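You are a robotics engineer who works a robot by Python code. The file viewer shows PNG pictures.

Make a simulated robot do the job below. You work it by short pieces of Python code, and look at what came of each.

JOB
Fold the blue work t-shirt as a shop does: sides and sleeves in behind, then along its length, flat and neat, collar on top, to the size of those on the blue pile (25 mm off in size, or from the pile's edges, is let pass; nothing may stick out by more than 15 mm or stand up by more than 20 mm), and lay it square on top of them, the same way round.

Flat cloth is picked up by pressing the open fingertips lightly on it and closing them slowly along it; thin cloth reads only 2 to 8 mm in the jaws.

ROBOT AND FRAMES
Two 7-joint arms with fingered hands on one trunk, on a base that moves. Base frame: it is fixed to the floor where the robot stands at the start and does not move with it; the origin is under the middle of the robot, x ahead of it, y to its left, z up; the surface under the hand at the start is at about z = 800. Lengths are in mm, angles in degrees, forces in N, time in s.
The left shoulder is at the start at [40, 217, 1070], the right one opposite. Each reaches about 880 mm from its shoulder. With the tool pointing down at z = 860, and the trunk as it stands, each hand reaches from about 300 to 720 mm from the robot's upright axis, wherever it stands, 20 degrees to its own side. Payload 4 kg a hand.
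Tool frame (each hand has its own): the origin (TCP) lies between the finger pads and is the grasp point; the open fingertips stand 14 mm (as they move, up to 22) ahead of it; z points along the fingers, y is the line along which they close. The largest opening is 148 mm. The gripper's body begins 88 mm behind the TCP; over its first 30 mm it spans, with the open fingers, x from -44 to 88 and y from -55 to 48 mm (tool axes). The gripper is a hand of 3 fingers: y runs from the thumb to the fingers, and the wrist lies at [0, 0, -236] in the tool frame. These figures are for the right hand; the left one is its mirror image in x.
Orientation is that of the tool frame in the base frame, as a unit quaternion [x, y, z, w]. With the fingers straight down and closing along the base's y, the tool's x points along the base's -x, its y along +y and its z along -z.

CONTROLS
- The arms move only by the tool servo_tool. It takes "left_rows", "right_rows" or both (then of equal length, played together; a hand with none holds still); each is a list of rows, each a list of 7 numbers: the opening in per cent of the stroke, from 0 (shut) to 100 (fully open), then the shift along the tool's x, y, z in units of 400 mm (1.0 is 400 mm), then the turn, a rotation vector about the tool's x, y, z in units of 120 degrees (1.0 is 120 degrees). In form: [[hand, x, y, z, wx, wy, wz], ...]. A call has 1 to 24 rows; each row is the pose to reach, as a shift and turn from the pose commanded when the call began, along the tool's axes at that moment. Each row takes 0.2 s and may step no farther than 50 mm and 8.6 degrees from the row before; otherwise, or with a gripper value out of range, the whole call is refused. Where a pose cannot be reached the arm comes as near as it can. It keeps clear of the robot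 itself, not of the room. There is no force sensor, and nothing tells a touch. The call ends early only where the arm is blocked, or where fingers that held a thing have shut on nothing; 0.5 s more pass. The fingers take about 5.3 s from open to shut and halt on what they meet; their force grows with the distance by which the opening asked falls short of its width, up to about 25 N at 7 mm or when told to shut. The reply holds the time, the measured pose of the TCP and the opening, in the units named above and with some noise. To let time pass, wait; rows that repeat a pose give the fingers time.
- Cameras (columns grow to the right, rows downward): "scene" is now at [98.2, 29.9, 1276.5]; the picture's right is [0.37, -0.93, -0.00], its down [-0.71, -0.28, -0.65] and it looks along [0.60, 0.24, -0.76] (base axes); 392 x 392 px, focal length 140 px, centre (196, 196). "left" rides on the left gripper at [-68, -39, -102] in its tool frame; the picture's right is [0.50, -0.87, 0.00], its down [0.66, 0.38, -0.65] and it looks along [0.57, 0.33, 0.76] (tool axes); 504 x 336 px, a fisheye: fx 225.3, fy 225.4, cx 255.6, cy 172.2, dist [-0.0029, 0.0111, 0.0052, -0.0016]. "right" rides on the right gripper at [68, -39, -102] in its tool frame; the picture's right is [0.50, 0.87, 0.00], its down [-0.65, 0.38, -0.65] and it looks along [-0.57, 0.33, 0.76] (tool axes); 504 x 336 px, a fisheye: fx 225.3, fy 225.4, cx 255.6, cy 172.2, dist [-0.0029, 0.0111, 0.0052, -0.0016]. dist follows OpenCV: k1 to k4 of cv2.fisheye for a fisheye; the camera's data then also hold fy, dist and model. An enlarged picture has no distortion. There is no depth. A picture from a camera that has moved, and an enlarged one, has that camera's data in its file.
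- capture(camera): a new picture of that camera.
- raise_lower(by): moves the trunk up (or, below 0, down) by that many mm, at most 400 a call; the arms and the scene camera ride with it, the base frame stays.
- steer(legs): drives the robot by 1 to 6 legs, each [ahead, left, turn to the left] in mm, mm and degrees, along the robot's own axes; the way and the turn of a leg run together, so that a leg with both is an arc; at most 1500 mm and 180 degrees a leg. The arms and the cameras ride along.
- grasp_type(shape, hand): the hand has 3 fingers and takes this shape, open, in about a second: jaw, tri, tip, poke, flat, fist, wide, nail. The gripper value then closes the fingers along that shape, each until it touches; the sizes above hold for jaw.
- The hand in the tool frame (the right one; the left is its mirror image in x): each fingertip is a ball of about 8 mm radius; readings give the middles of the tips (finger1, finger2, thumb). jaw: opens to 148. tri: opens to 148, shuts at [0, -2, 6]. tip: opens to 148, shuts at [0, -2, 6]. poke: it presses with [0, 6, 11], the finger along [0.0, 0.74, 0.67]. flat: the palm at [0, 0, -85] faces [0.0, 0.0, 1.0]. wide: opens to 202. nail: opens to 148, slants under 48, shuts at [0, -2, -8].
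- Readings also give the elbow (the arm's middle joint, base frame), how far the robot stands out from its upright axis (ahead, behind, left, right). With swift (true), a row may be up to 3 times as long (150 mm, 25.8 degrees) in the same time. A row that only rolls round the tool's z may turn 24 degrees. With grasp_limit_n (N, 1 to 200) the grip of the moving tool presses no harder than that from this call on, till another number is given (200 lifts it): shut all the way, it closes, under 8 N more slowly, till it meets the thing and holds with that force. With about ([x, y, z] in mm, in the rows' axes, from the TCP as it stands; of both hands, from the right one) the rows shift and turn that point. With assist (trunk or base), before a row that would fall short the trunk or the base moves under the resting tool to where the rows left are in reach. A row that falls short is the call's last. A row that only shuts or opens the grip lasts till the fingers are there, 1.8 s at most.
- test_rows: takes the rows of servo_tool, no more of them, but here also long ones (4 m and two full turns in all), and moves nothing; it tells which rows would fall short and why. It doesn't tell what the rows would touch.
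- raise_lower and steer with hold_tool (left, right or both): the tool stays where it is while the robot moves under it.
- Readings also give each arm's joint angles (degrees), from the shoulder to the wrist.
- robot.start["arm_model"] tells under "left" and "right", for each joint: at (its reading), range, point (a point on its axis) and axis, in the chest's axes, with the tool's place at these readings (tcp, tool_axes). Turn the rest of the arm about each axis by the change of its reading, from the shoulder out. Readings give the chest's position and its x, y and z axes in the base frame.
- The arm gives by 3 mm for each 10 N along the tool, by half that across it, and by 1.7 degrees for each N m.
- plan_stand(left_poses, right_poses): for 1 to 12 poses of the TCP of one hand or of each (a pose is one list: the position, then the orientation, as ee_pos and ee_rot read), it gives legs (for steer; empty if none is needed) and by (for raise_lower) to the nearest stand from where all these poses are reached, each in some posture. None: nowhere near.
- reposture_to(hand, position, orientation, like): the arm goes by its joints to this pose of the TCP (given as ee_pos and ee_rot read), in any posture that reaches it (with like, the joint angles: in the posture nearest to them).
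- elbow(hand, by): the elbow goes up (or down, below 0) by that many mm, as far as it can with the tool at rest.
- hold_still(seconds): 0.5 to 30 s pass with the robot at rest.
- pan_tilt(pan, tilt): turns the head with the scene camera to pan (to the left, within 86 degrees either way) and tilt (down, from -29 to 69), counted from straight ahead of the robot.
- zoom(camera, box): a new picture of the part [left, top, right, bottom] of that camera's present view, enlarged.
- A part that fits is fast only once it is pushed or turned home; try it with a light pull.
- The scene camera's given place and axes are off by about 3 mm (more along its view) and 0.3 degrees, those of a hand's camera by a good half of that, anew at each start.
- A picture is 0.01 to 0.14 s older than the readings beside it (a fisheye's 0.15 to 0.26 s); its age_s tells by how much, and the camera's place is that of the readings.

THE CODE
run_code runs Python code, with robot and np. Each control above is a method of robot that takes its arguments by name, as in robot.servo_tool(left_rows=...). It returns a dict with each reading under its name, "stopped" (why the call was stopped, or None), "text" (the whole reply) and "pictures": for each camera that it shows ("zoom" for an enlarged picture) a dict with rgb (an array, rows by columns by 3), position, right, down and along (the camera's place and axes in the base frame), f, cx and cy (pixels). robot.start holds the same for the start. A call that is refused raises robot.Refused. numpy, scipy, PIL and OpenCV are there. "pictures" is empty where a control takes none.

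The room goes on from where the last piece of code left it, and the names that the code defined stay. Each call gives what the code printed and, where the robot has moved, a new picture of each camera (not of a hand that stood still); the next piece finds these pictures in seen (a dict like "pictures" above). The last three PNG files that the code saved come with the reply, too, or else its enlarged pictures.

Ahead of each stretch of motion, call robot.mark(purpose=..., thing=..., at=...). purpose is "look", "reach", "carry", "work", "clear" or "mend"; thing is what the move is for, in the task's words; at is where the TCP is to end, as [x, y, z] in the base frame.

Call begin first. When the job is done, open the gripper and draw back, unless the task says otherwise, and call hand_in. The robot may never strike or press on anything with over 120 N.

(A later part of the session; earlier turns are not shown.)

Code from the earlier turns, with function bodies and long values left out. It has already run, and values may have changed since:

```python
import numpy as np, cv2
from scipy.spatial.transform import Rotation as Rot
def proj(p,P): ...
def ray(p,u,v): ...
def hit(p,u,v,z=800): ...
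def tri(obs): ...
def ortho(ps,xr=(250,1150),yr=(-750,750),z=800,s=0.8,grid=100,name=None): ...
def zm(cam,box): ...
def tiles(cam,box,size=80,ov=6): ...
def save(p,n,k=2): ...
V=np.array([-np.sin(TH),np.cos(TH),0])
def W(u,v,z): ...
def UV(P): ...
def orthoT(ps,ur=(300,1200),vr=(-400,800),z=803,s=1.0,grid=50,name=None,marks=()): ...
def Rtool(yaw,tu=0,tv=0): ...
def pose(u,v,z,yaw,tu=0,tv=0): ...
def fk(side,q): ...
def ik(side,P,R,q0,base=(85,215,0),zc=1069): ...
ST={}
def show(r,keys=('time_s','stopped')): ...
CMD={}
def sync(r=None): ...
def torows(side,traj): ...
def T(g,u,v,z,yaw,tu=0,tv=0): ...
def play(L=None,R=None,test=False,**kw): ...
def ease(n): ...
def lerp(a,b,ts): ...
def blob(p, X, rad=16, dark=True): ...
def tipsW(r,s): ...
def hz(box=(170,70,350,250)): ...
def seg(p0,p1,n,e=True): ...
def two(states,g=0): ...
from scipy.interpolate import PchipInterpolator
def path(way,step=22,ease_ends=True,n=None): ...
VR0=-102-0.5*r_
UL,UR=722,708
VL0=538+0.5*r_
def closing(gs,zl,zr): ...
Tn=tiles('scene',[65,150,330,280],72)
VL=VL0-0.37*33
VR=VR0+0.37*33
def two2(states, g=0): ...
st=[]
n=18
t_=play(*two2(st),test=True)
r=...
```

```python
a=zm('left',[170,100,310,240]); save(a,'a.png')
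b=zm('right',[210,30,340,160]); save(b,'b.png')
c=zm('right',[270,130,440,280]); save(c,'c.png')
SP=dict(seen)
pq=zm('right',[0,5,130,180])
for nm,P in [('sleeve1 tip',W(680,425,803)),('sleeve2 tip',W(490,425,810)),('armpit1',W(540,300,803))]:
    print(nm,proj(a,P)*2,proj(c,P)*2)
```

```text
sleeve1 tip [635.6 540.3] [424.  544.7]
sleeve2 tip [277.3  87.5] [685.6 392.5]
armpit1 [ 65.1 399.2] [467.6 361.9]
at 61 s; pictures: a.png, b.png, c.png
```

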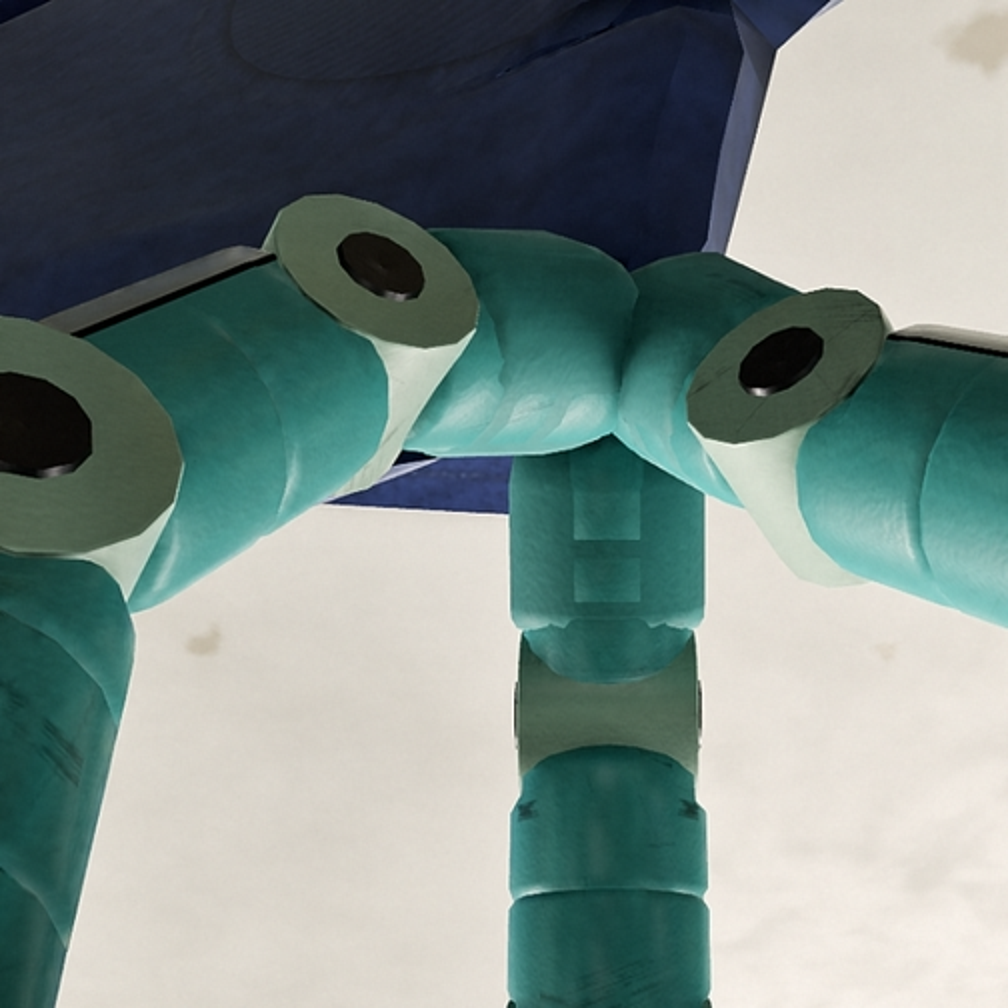

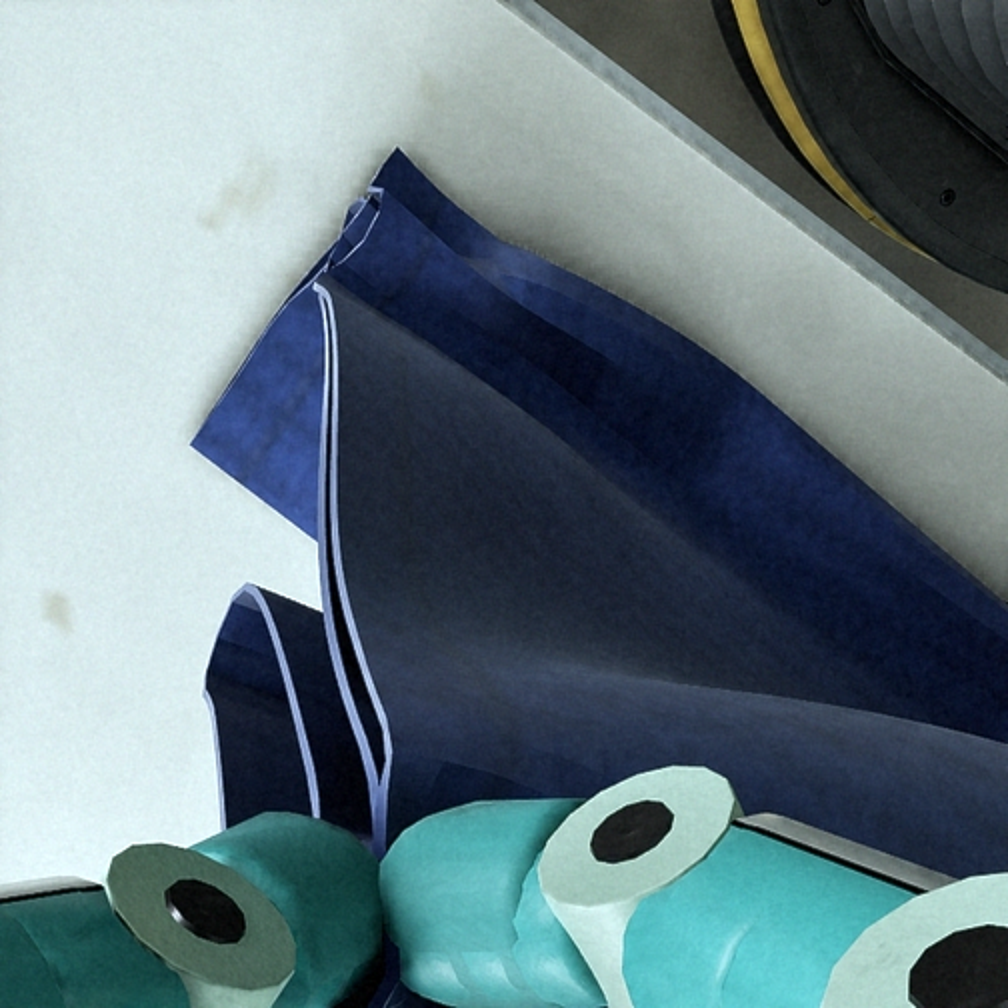

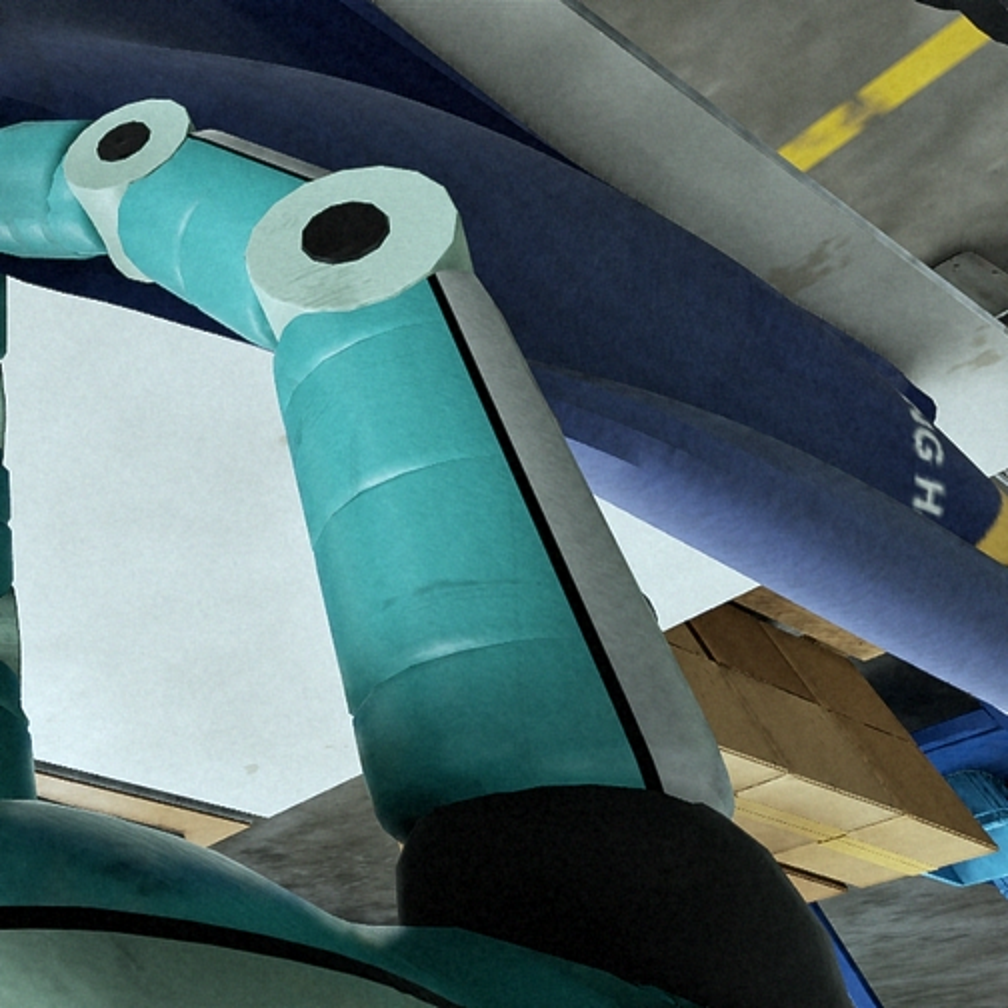

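```python
def hitv(p,u,v,vv):
    d=ray(p,u,v); o=np.asarray(p['position']); return UV(o+d*(vv-o@V)/(d@V))
for vv in (-118,-124,-130): print(vv,'flap2 corner',hitv(b,248/2,585/2,vv),'bend',hitv(b,318/2,288/2,vv))
print('flap1 corner',UV(hit(b,191/2,444/2,802)),'near corner',UV(hit(b,398/2,148/2,805)))
print('sleeve1 cuff edge',UV(hit(a,320/2,503/2,803)),UV(hit(a,508/2,514/2,803)))
```

```text
-118 flap2 corner [ 465.9 -118.   926.5] bend [ 443.8 -118.   783.1]
-124 flap2 corner [ 449.2 -124.   971.6] bend [ 431.  -124.   853.9]
-130 flap2 corner [ 432.4 -130.  1016.7] bend [ 418.2 -130.   924.6]
flap1 corner [ 487.2 -130.6  802. ] near corner [ 406.7 -117.8  805. ]
sleeve1 cuff edge [613.6 342.8 803. ] [648.7 394.  803. ]
at 61 s; pictures: none, as the robot has not moved
```

```python
def path6(way,step=20,n=None):
    way=np.array(way,float); s=np.r_[0,np.cumsum(np.linalg.norm(np.diff(way[:,:2],axis=0),axis=1)+1e-6)]
    n=n or int(np.ceil(s[-1]/step)); f=PchipInterpolator(s,way); return list(f(ease(n)*s[-1]))
up=[(452,1086,435,1083,0,5),(448,1090,431,1087,0,5),(447,1090,430,1087,0,5)]
stA=up+path6([(447,1090,430,1087,0,5),(470,1068,452,1064,0,5),(520,1024,498,1018,0,5),(592,955,562,946,0,5)],step=17)
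r=play(*two2(stA))
a=zm('left',[130,0,330,240]); save(a,'a.png')
b=zm('right',[190,0,380,190]); save(b,'b.png')
save(zm('scene',[80,130,320,290]),'s.png',3)
```

```text
t 64.4 stopped None base [ 84.1 215.8] -4.8 chest z 1128.4
left uvz [590.4 547.5 954.8] w 6.5 tips [[-6.8, 0.7, 3.0], [8.8, 5.1, 4.0], [-0.2, -6.1, 4.4]] q [96.5, 54.6, -87.8, 96.0, -126.2, 119.6, 91.7]
right uvz [ 562.4 -111.6  945.5] w 8.6 tips [[7.7, 4.4, 1.7], [-8.4, 2.9, 3.8], [-0.4, -7.4, 4.2]] q [102.2, 56.0, -97.3, 102.3, -119.0, 111.2, 99.4]
TEXT ["left joints allow a turn about the tool's z of: [270.0, -100.0]", "right joints allow a turn about the tool's z of: [100.0, -270.0]"]
at 66 s; pictures: scene, right, left, a.png, b.png, s.png
```

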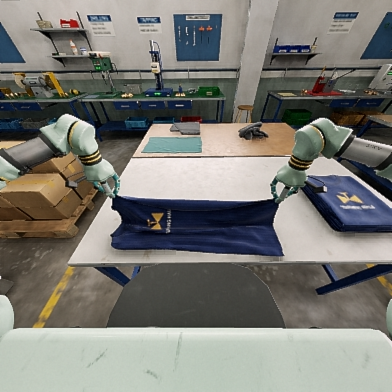

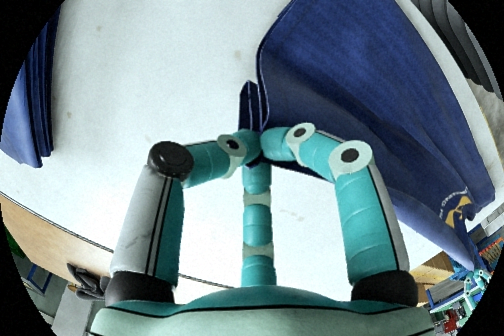

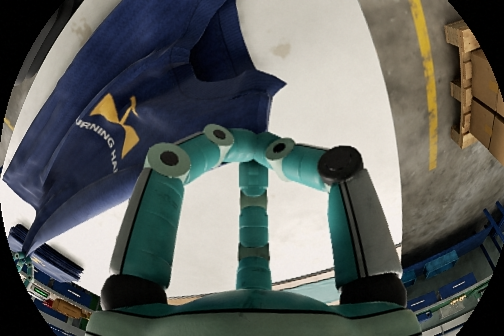

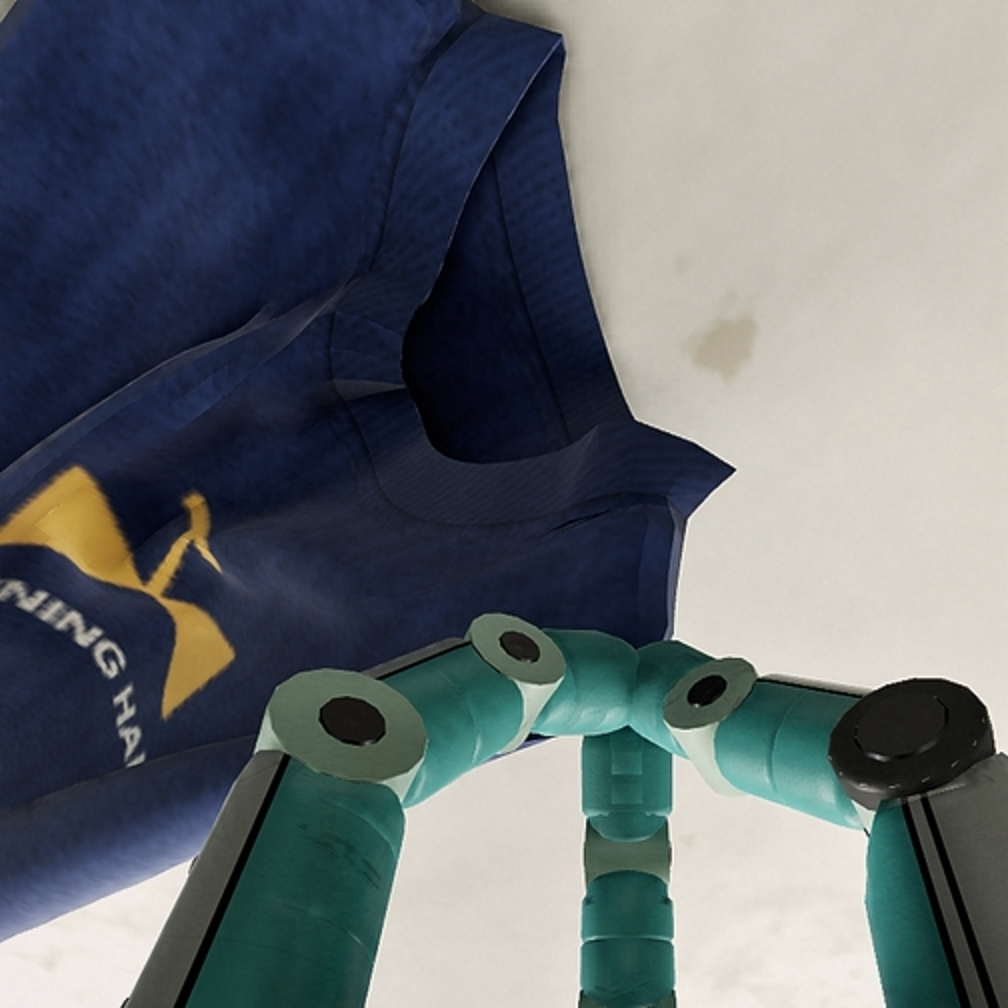

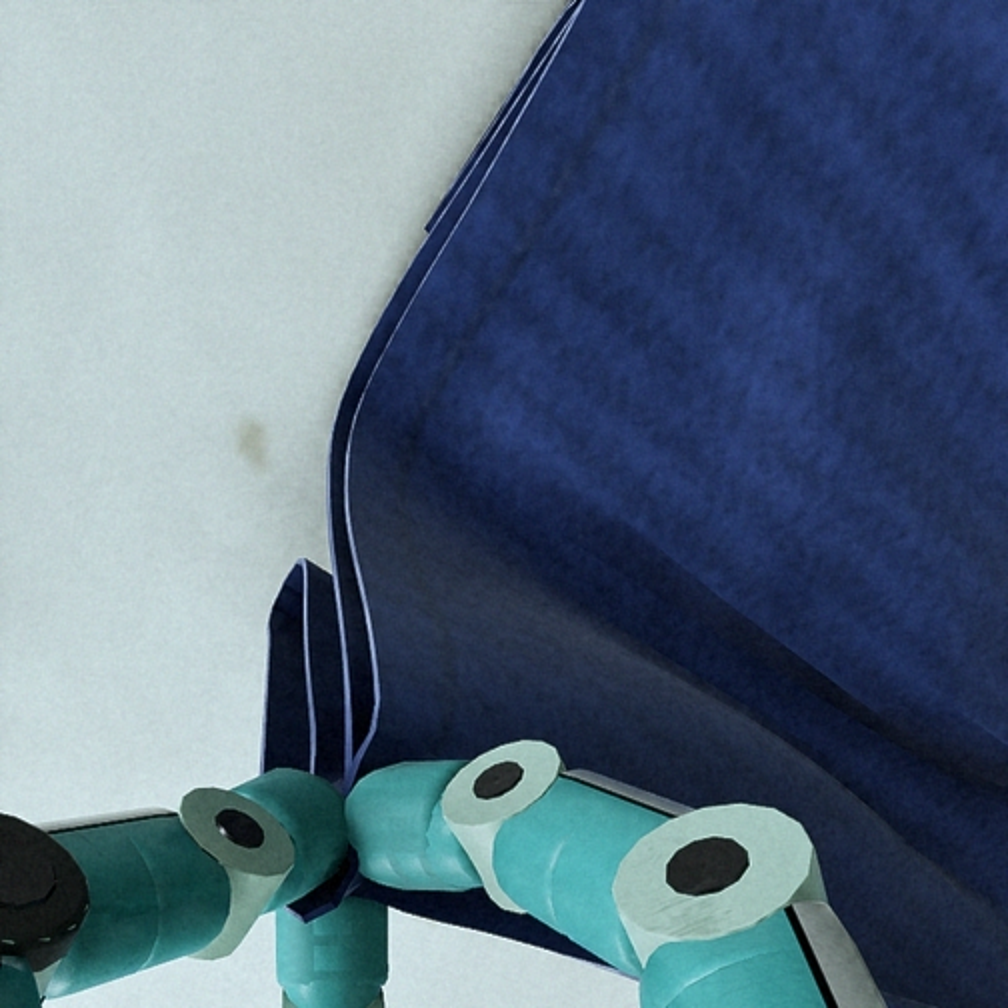

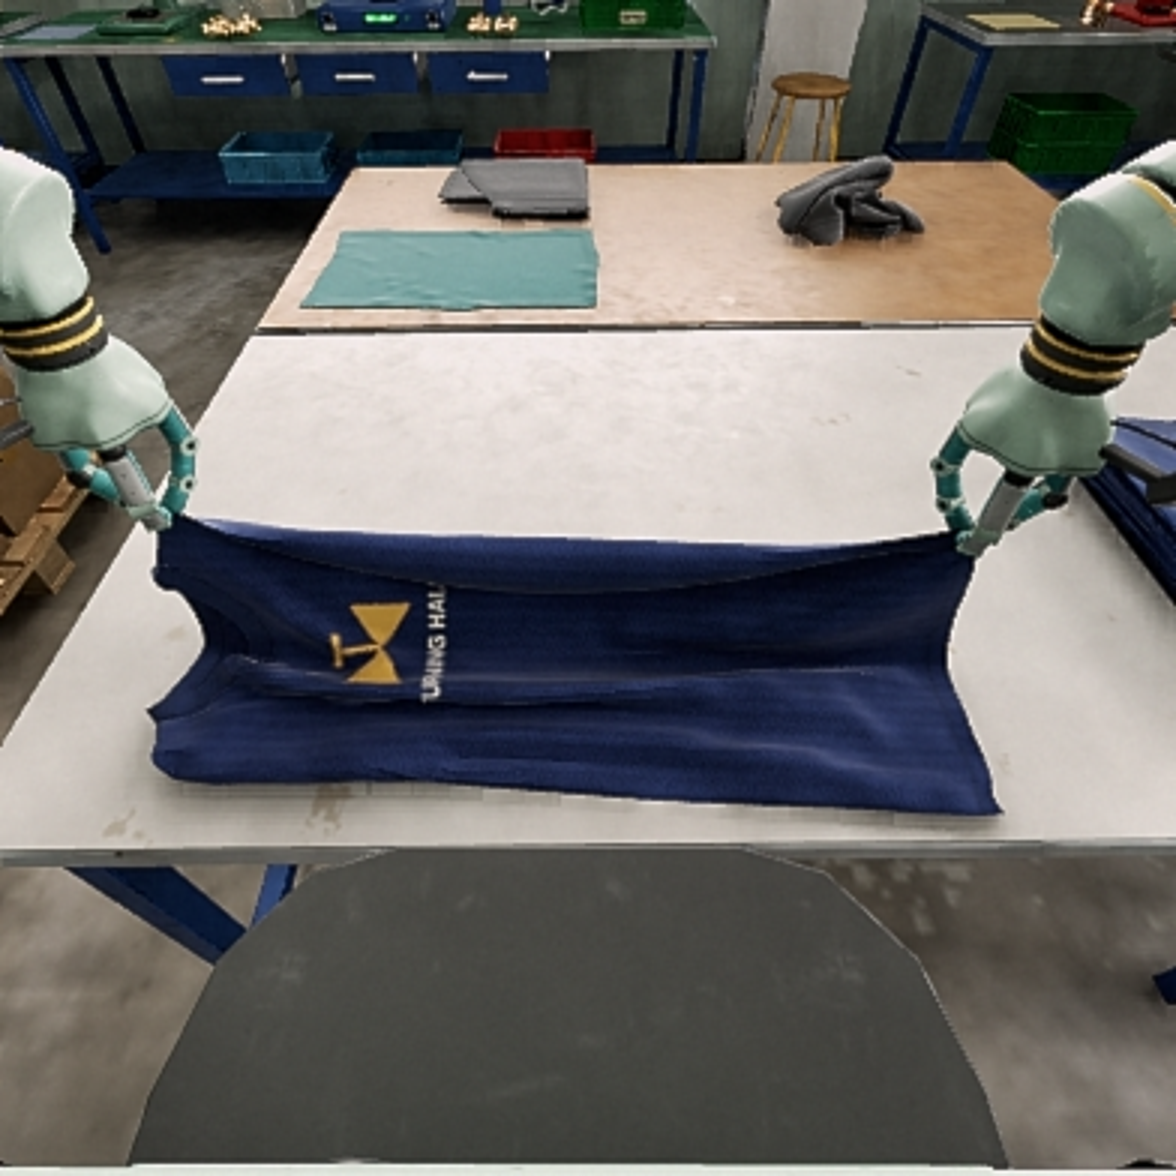

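```python
for vv in (-118,-122,-126): print(vv,'flap2 corner',hitv(b,302/2,560/2,vv),'body',hitv(b,335/2,450/2,vv))
print('flap1 corner',UV(hit(b,426/2,231/2,802)))
Tn=tiles('scene',[65,150,330,280],72); orthoT(Tn,ur=(330,800),vr=(-250,700),s=1.25,name='t.png');
```

```text
-118 flap2 corner [ 566.3 -118.   794.7] body [ 546.4 -118.   741.1]
-122 flap2 corner [ 557.9 -122.   824.9] body [ 540.3 -122.   777.7]
-126 flap2 corner [ 549.4 -126.   855.1] body [ 534.2 -126.   814.3]
flap1 corner [ 488.5 -128.8  802. ]
at 70 s; pictures: t.png
```

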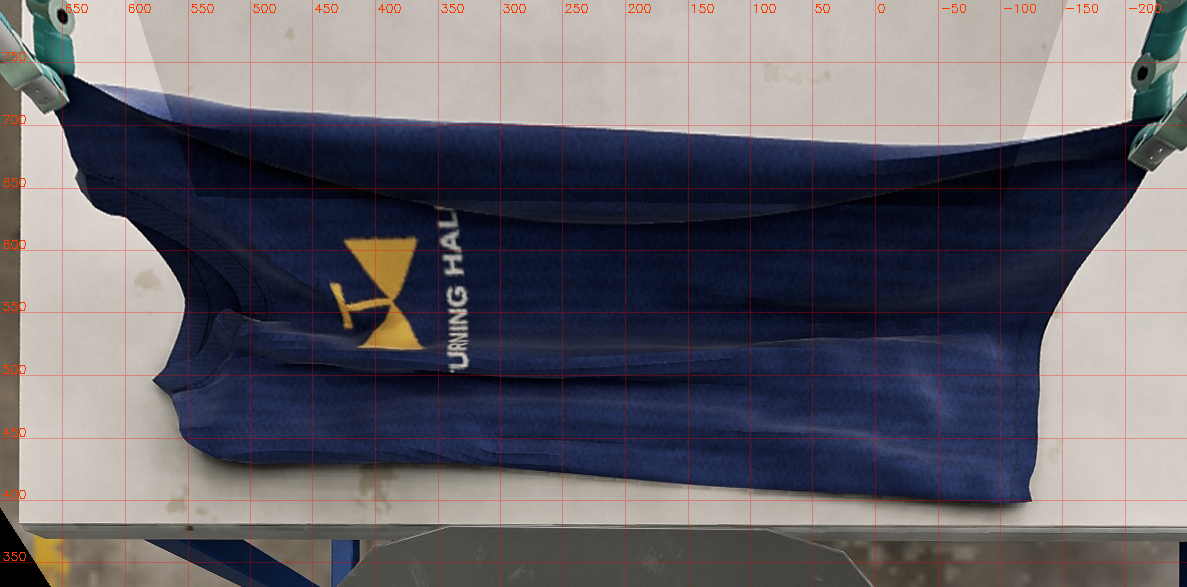

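```python
stB=path6([(592,955,562,946,0,5),(628,918,588,908,0,5),(665,875,630,868,0,5),(697,836,670,833,0,4),(709,822,684,821,0,3)],step=15)
r=play(*two2(stB))
hz((100,0,400,300))
save(zm('scene',[80,130,320,290]),'s.png',3)
Tn=tiles('scene',[65,150,330,280],72); orthoT(Tn,ur=(330,800),vr=(-250,700),z=808,s=1.25,name='t.png');
```

```text
t 73.0 stopped None base [ 84.1 215.8] -4.8 chest z 1128.4
left uvz [707.7 546.3 820.8] w 6.8 tips [[-6.8, 0.7, 3.0], [8.8, 5.1, 4.0], [-0.2, -6.1, 4.4]] q [82.2, 36.5, -87.5, 58.1, -126.0, 102.1, 80.5]
right uvz [ 684.1 -109.6  821.1] w 8.6 tips [[7.7, 4.4, 1.7], [-8.4, 2.9, 3.8], [-0.4, -7.4, 4.2]] q [86.4, 38.5, -96.9, 66.0, -118.0, 96.3, 87.9]
TEXT ["left joints allow a turn about the tool's z of: [250.0, -110.0]", "right joints allow a turn about the tool's z of: [90.0, -260.0]"]
at 76 s; pictures: scene, right, left, hz.png, s.png, t.png
```

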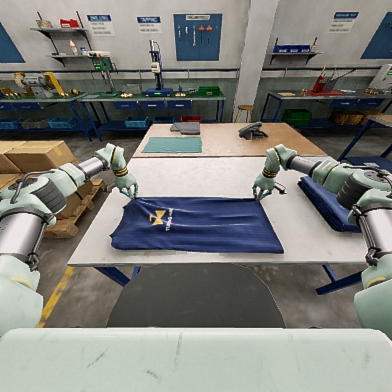

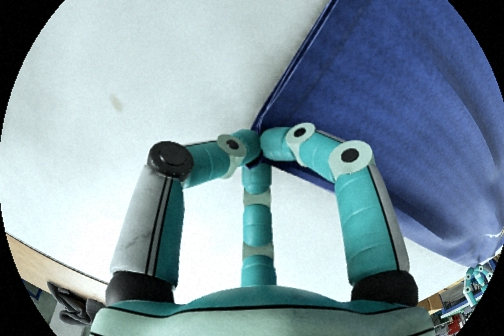

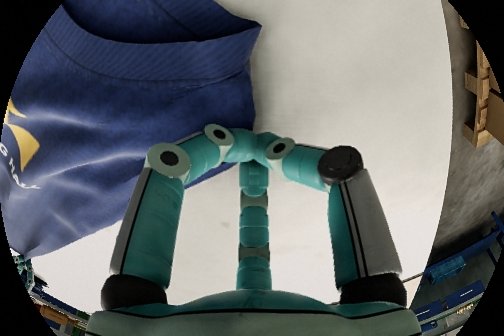

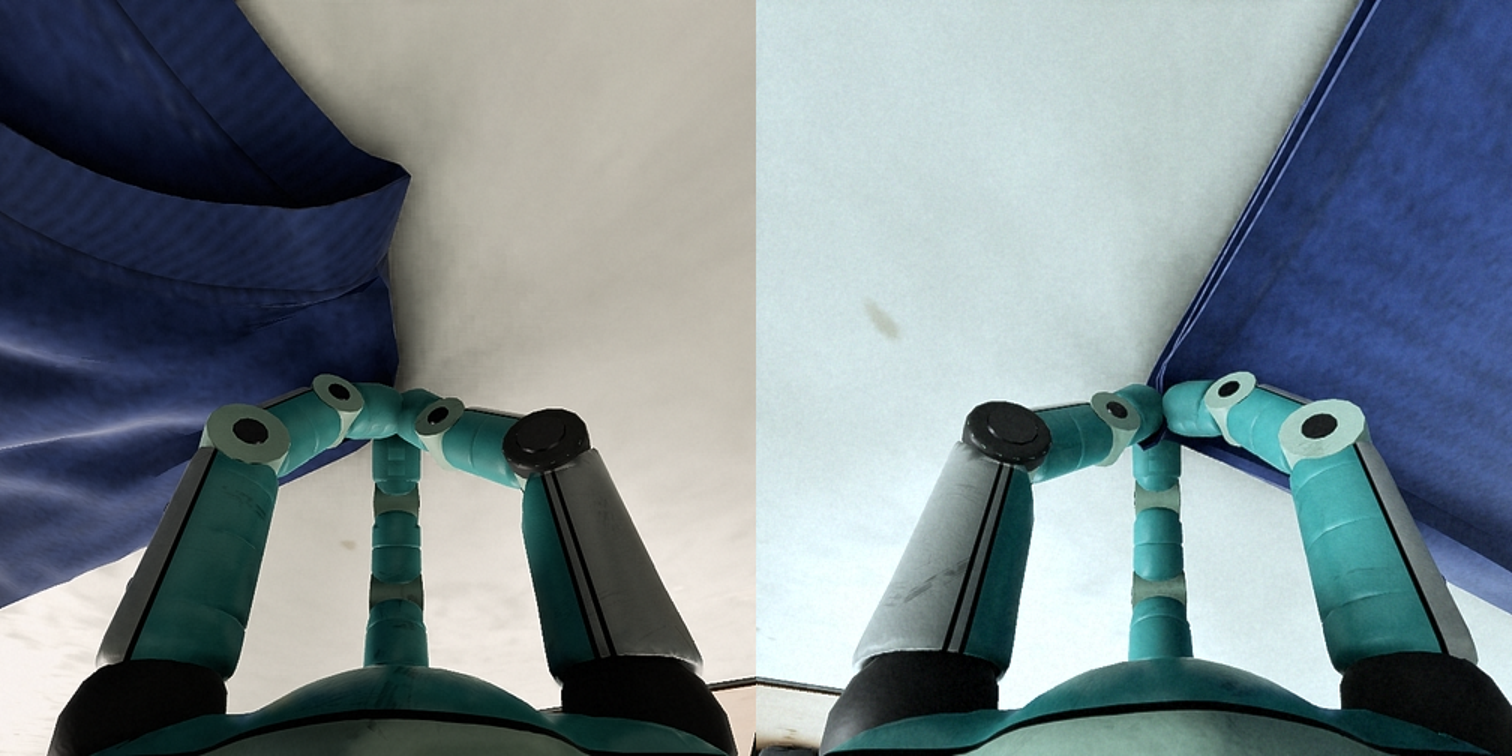

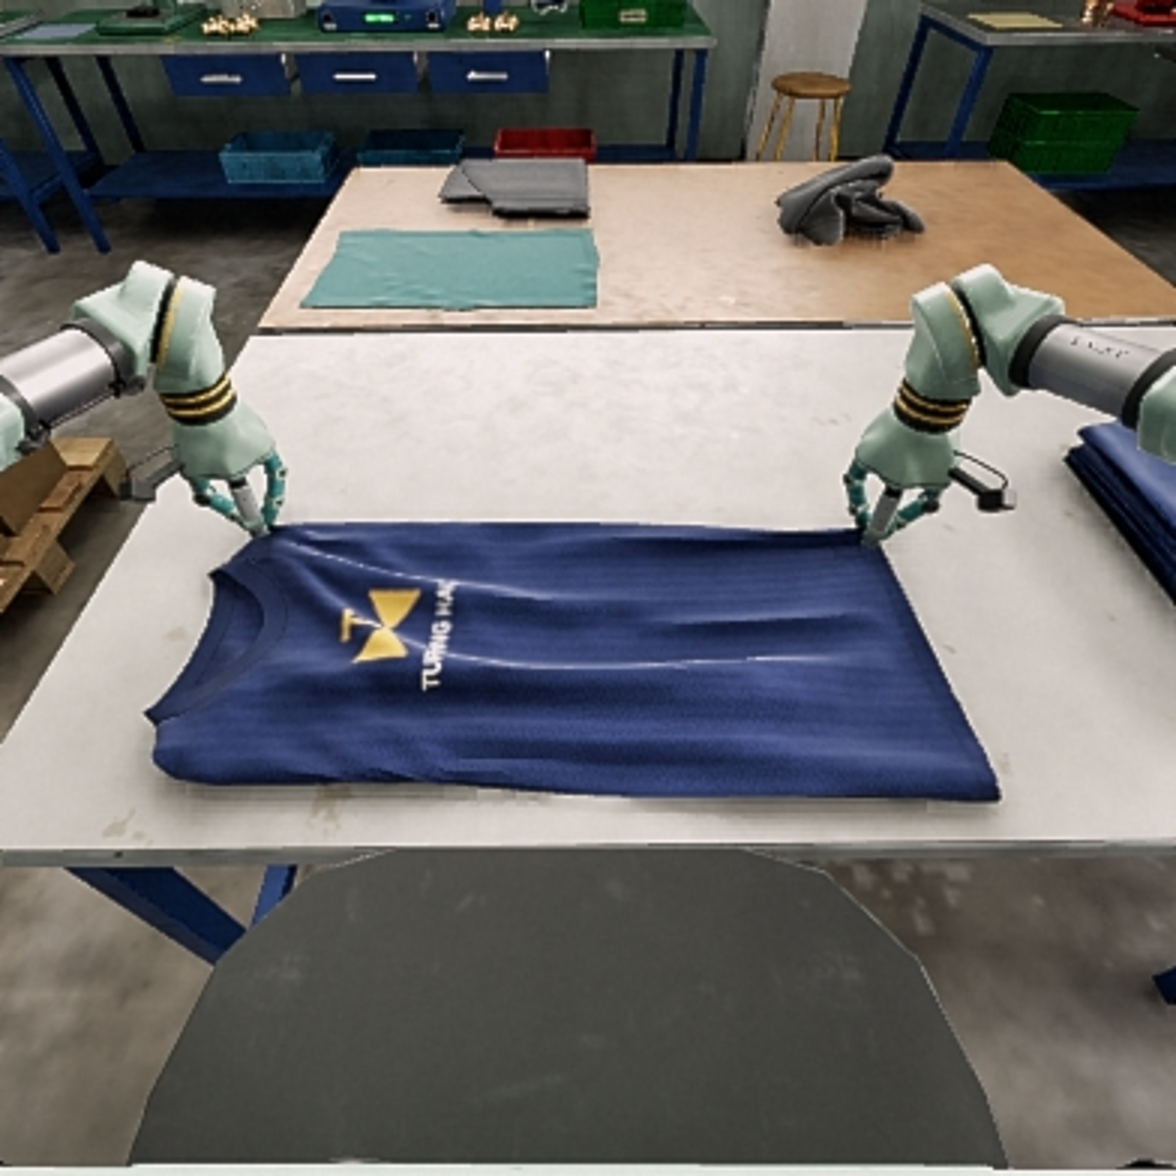

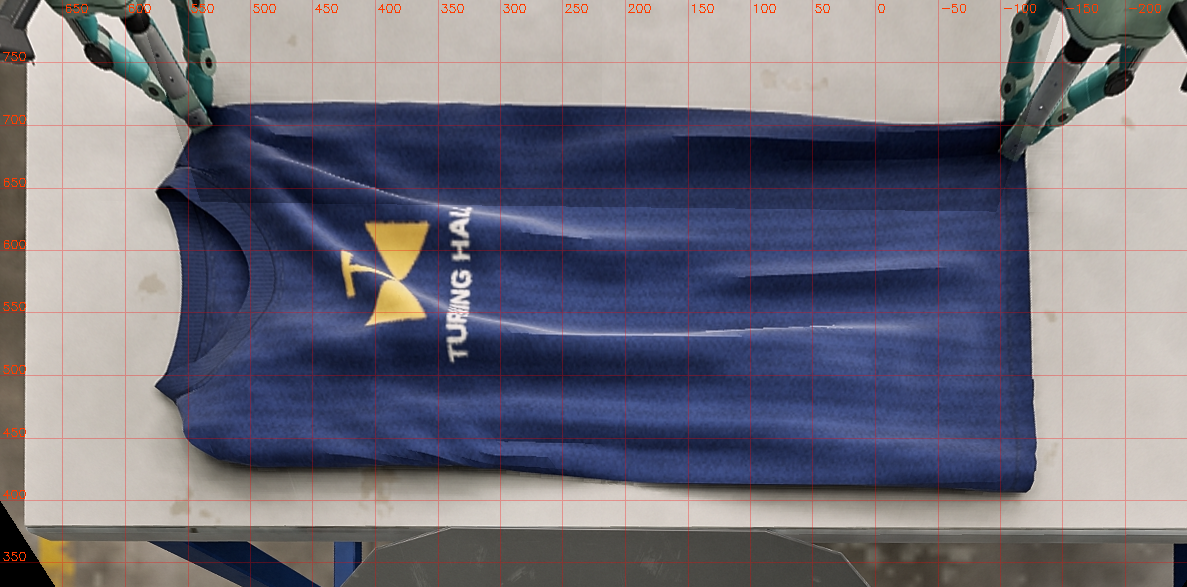

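```python
print(UV(CMD['left'][0]),UV(CMD['right'][0]),VL,VR)
robot.mark(purpose='clear',thing='blue work t-shirt',at=list(W(715,565,885)))
seq=[(4,1,821,2),(8,4,820.5,1),(12,8,820.5,1),(16,12,821,2),(20,16,824,5),(24,19,831,10),(28,20,845,15),(32,16,865,18),(36,8,885,18)]
L=[T(g,709+du,VL+s,z+0.5,180,0) for g,du,z,s in seq]; R=[T(g,684+du,VR-s,z,0,0) for g,du,z,s in seq]
r=play(L,R)
hz((100,0,400,300))
save(zm('scene',[100,170,300,280]),'s.png',3)
Tn=tiles('scene',[95,185,300,265],72); orthoT(Tn,ur=(330,800),vr=(-250,700),z=808,s=1.25,name='t.png');
```

```text
[709.  546.1 822. ] [ 684.  -110.1  821. ] 543.11 -107.11
t 77.9 stopped None base [ 84.1 215.8] -4.8 chest z 1128.4
left uvz [716.1 561.2 885.1] w 51.7 tips [[-30.0, 17.6, 5.9], [30.5, 17.4, 5.8], [0.0, -33.5, 5.1]] q [89.5, 36.6, -89.9, 54.9, -125.1, 108.6, 74.2]
right uvz [ 692.1 -124.6  884.8] w 52.8 tips [[30.3, 16.2, 6.0], [-29.9, 17.3, 5.6], [-0.2, -35.0, 5.9]] q [93.5, 38.8, -98.5, 63.5, -117.0, 103.0, 81.8]
TEXT ["left joints allow a turn about the tool's z of: [250.0, -110.0]", "right joints allow a turn about the tool's z of: [110.0, -250.0]"]
at 78 s; pictures: scene, right, left, hz.png, s.png, t.png
```

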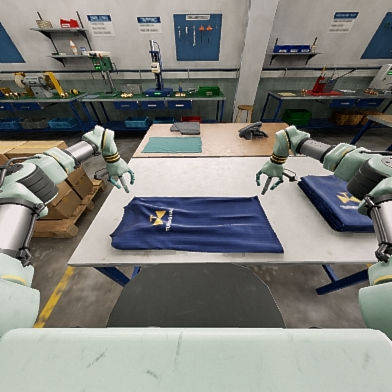

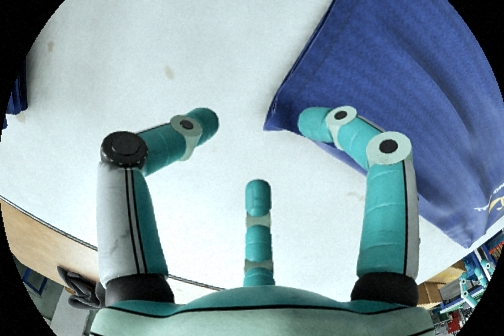

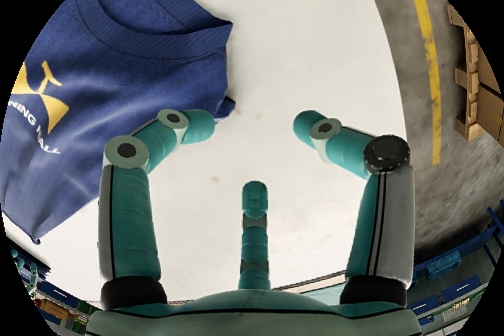

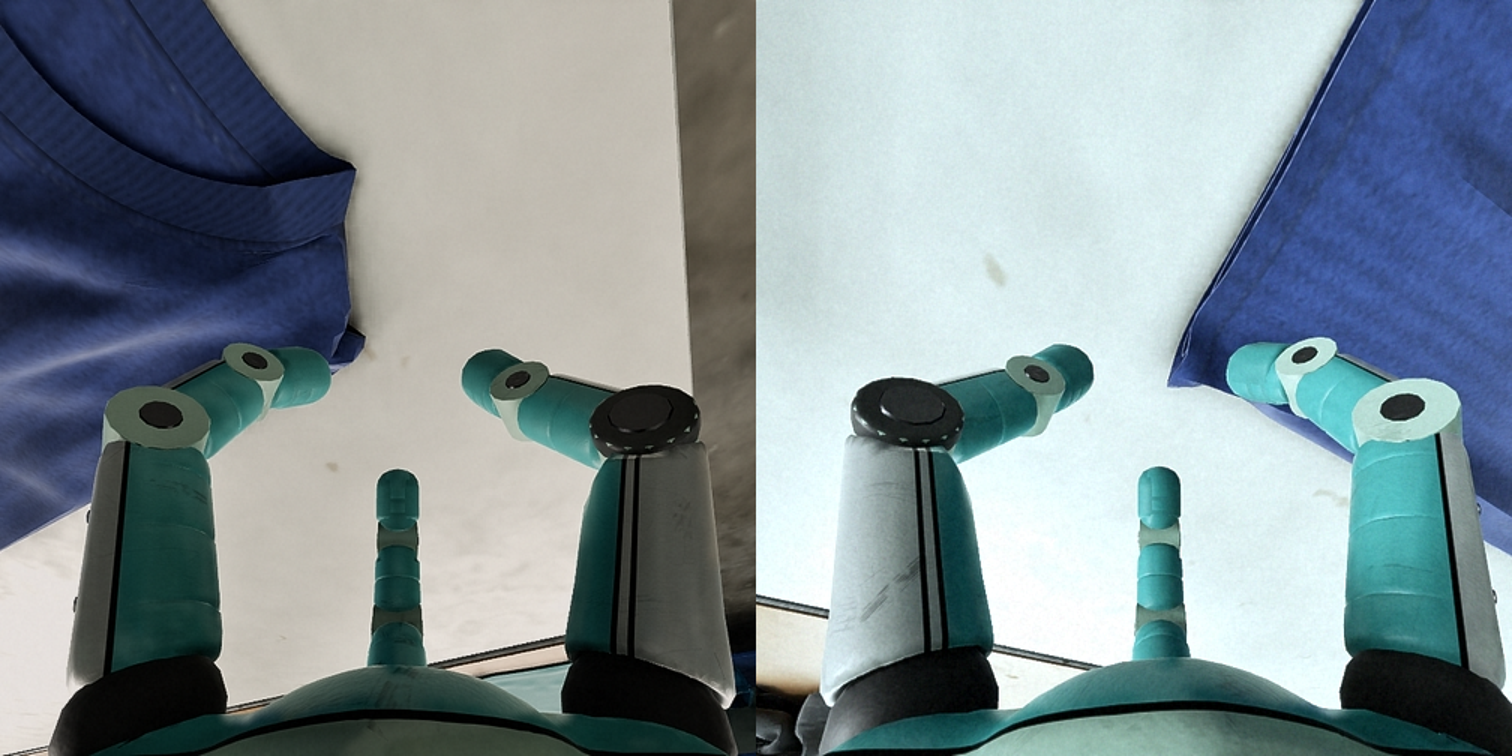

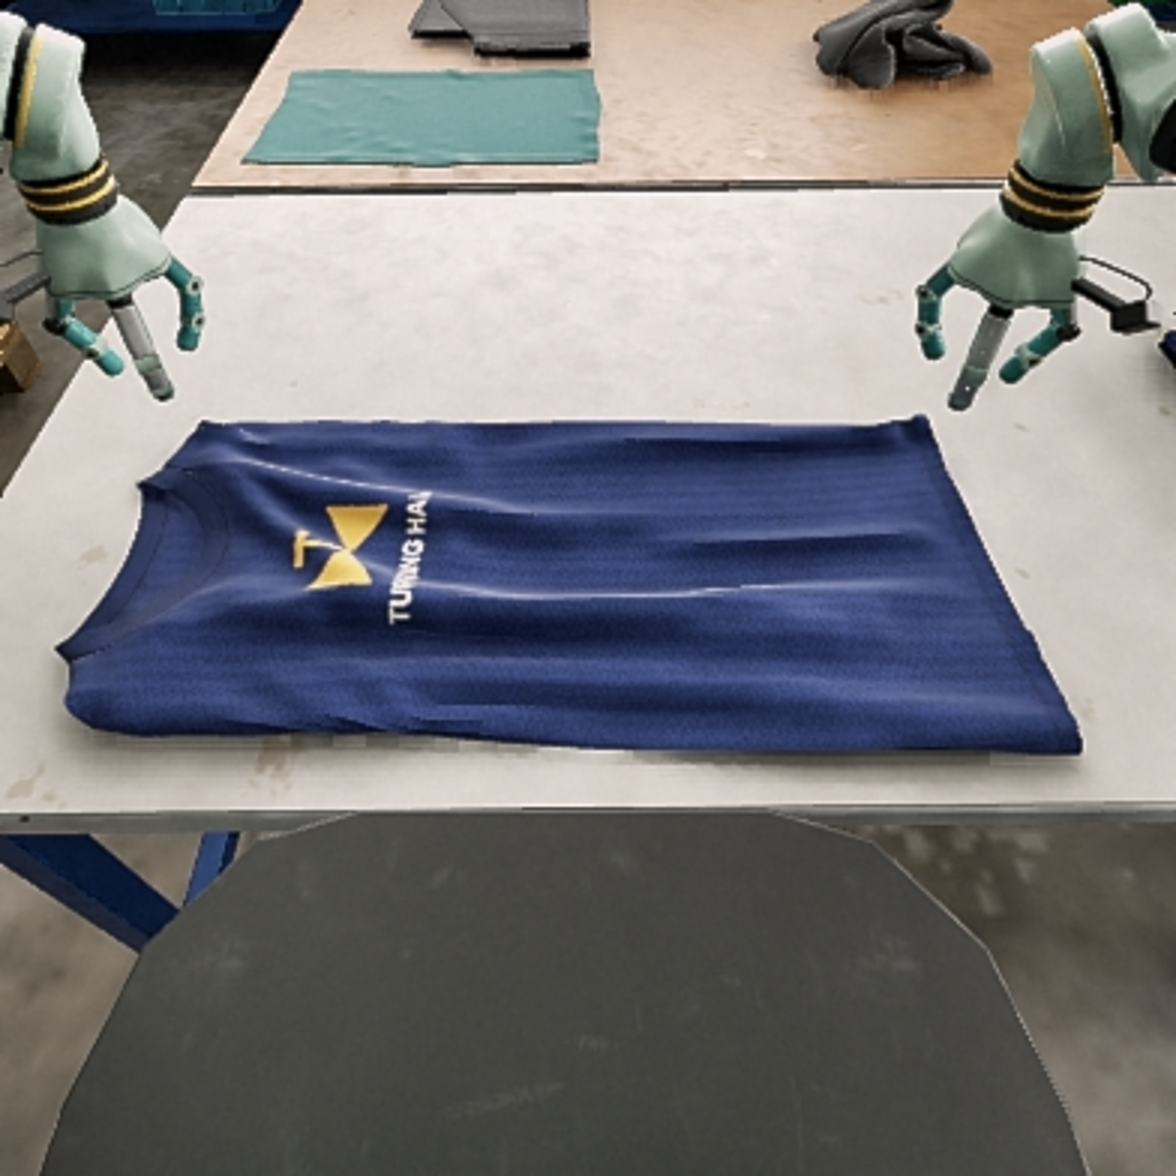

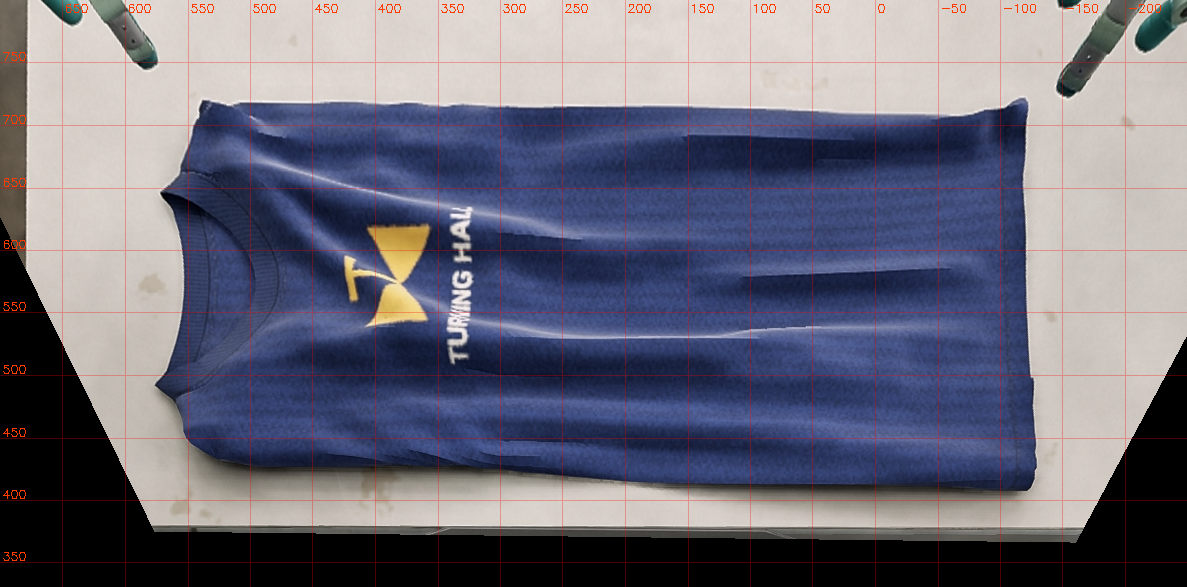

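```python
S5=dict(seen)
r=ST['r']; qL=np.array(r['left_joint angles']); qR=np.array(r['right_joint angles'])
def chk(side,q,PP,base,zc):
    for p in PP:
        q,e_=ik(side,p[:3],Rot.from_quat(p[3:]),q,base,zc); print(side,UV(p[:3]),q,round(e_,1))
    return q
b0=(84,216,0)
q=chk('left',qL,[pose(560,400,880,165),pose(412,230,818,150),pose(425,230,1000,150),pose(425,230,1100,150)],b0,1128)
q=chk('left',q,[pose(425,230,1200,150),pose(490,310,1230,105,10),pose(600,345,1250,60,25)],b0,1228)
q=chk('left',q,[pose(860,-395,1230,60,50),pose(700,-395,1050,60,35),pose(510,-395,878,60,20)],(75,-523,0),1228)
q=chk('right',qR,[pose(700,50,880,45,4),pose(708,224,818,90,8),pose(692,224,1000,90,15),pose(692,224,1100,90,20)],b0,1128)
q=chk('right',q,[pose(692,224,1200,90,20),pose(670,130,1230,45,20),pose(600,85,1250,0,25)],b0,1228)
q=chk('right',q,[pose(860,-655,1230,0,50),pose(700,-655,1050,0,35),pose(510,-655,878,0,20)],(75,-523,0),1228)
```

```text
left [560. 400. 880.] [  84.5   39.9  -85.1  107.4 -130.5  113.2  105.1] 0.0
left [412. 230. 818.] [  74.4   15.6  -89.4  125.1 -143.7  117.5  129.3] 0.0
left [ 425.  230. 1000.] [  93.9   14.   -72.6  121.1 -123.8  130.1  122.3] 0.0
left [ 425.  230. 1100.] [ 106.    13.2  -67.4  112.  -115.7  136.4  114.6] 0.0
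left [ 425.  230. 1200.] [ 106.    13.2  -67.4  112.  -115.7  136.4  114.6] 0.0
left [ 490.  310. 1230.] [ 116.1   27.9  -77.4  111.9 -114.7  128.8   56.8] 0.0
left [ 600.  345. 1250.] [ 121.2   31.8  -89.   103.7 -121.   113.6    4.7] 0.0
left [ 860. -395. 1230.] [ 105.2   17.1  -90.7   59.9 -136.3   76.5   -2.8] 0.0
left [ 700. -395. 1050.] [  96.6   31.   -97.5  102.1 -145.2   89.    20.6] 0.0
left [ 510. -395.  878.] [  80.1   34.3 -106.2  127.1 -159.4   96.7   40.5] 0.0
right [700.  50. 880.] [  93.    25.   -99.2   71.5 -117.1   96.9   61.9] 0.0
right [708. 224. 818.] [  87.2    1.3 -102.6   55.8 -117.4   87.5   30.3] 0.0
right [ 692.  224. 1000.] [ 105.9    6.3  -99.4   70.9 -115.8   98.1   34.3] 0.0
right [ 692.  224. 1100.] [ 115.6    5.6  -98.    68.3 -114.   103.1   29.8] 0.0
right [ 692.  224. 1200.] [ 115.6    5.6  -98.    68.3 -114.   103.1   29.8] 0.0
right [ 670.  130. 1230.] [ 117.3   20.2  -93.2   81.4 -118.6  110.3   70.3] 0.0
right [ 600.   85. 1250.] [ 117.    31.8  -82.9  103.7 -127.5  120.7  121. ] 0.0
right [ 860. -655. 1230.] [ 102.2   17.4  -83.8   60.1 -142.5   80.7  113.5] 0.0
right [ 700. -655. 1050.] [  92.2   31.8  -90.9  102.3 -149.7   94.4  135.4] 0.0
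right [ 510. -655.  878.] [  75.9   36.  -101.   127.4 -162.   101.1  155.2] 0.0
at 78 s; pictures: none, as the robot has not moved
```

```python
W0=44; r_=8+0.74*W0
l0=UV(CMD['left'][0]); r0=UV(CMD['right'][0])
lt=np.array([410,230,865.]); rt=np.array([710,224,865.])
L=[];R=[]
for t in ease(16):
    bump=np.array([0,0,12*np.sin(np.pi*t)])
    L.append(T(36+8*min(1,t*2),*(l0+(lt-l0)*t+bump),180-30*t)); R.append(T(36+8*min(1,t*2),*(r0+(rt-r0)*t+bump),90*t,7*t))
t_=play(L,R,test=True)
if 'every row' in t_['text']:
    robot.mark(purpose='reach',thing='blue work t-shirt, both edges at mid-length',at=list(W(410,230,818)))
    r=play(L,R)
    ra=zm('right',[150,0,400,250]); la=zm('left',[110,0,360,250])
    orthoT([seen['right'],ra],ur=(560,810),vr=(100,350),z=812,s=3,name='r.png');
    orthoT([seen['left'],la],ur=(330,580),vr=(100,350),z=810,s=3,name='l.png');
    print(tipsW(r,'left'),tipsW(r,'right'))
```

```text
every row is in reach
left fingertips at the last pose, as now bent (base frame): [[393.0, 198.0, 859.0], [442.0, 164.0, 859.0], [447.0, 223.0, 859.0]]
right fingertips at the last pose, as now bent (base frame): [[708.0, 137.0, 857.0], [713.0, 196.0, 857.0], [762.0, 162.0, 863.0]]
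t 82.2 stopped None base [ 84.1 215.8] -4.8 chest z 1128.4
left uvz [410.1 229.7 864.5] w 63.2 tips [[-34.9, 20.1, 6.5], [34.5, 19.8, 5.7], [-0.1, -39.6, 6.3]] q [81.2, 15.3, -86.4, 127.3, -136.1, 118.6, 132.1]
right uvz [710.8 223.8 865.2] w 64.5 tips [[34.1, 19.9, 6.4], [-35.6, 19.6, 5.3], [-0.2, -40.7, 5.8]] q [92.5, 0.4, -102.1, 54.3, -114.1, 92.3, 26.2]
TEXT ["left joints allow a turn about the tool's z of: [330.0, -60.0]", "right joints allow a turn about the tool's z of: [160.0, -200.0]"]
[[369.8 229.6 858.1]
 [430.1 195.3 858.6]
 [429.7 264.1 858.2]] [[691.6 189.8 856.4]
 [692.1 259.5 857.7]
 [751.9 223.8 864.3]]
at 82 s; pictures: scene, right, left, r.png, l.png
```

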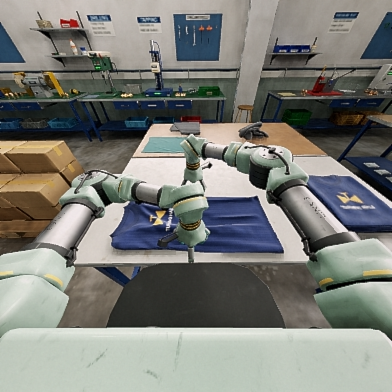

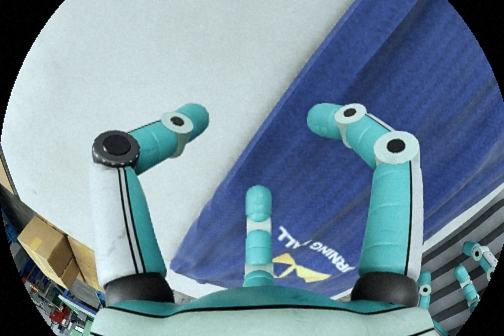

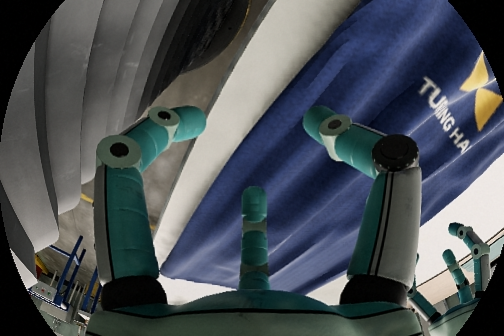

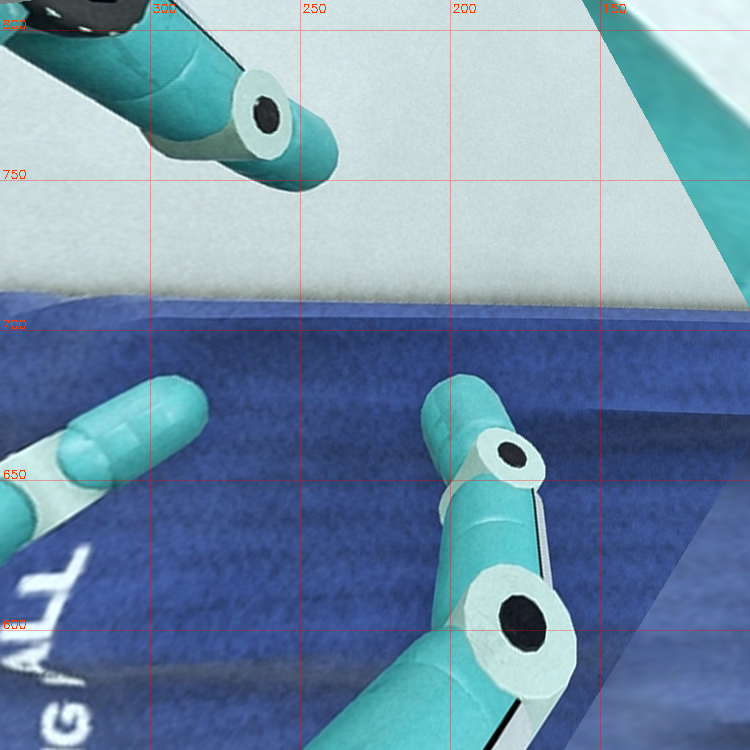

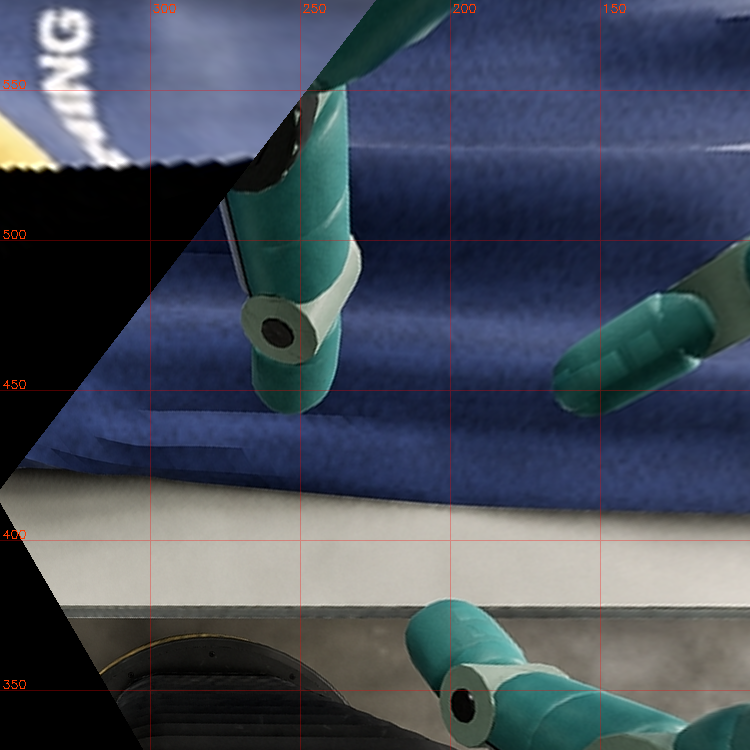

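```python
a=zm('left',[390,30,504,190]); save(a,'a.png')
b=zm('right',[240,200,380,310]); save(b,'b.png')
c=zm('left',[150,170,400,310]); save(c,'c.png')
```

```text
at 82 s; pictures: a.png, b.png, c.png
```

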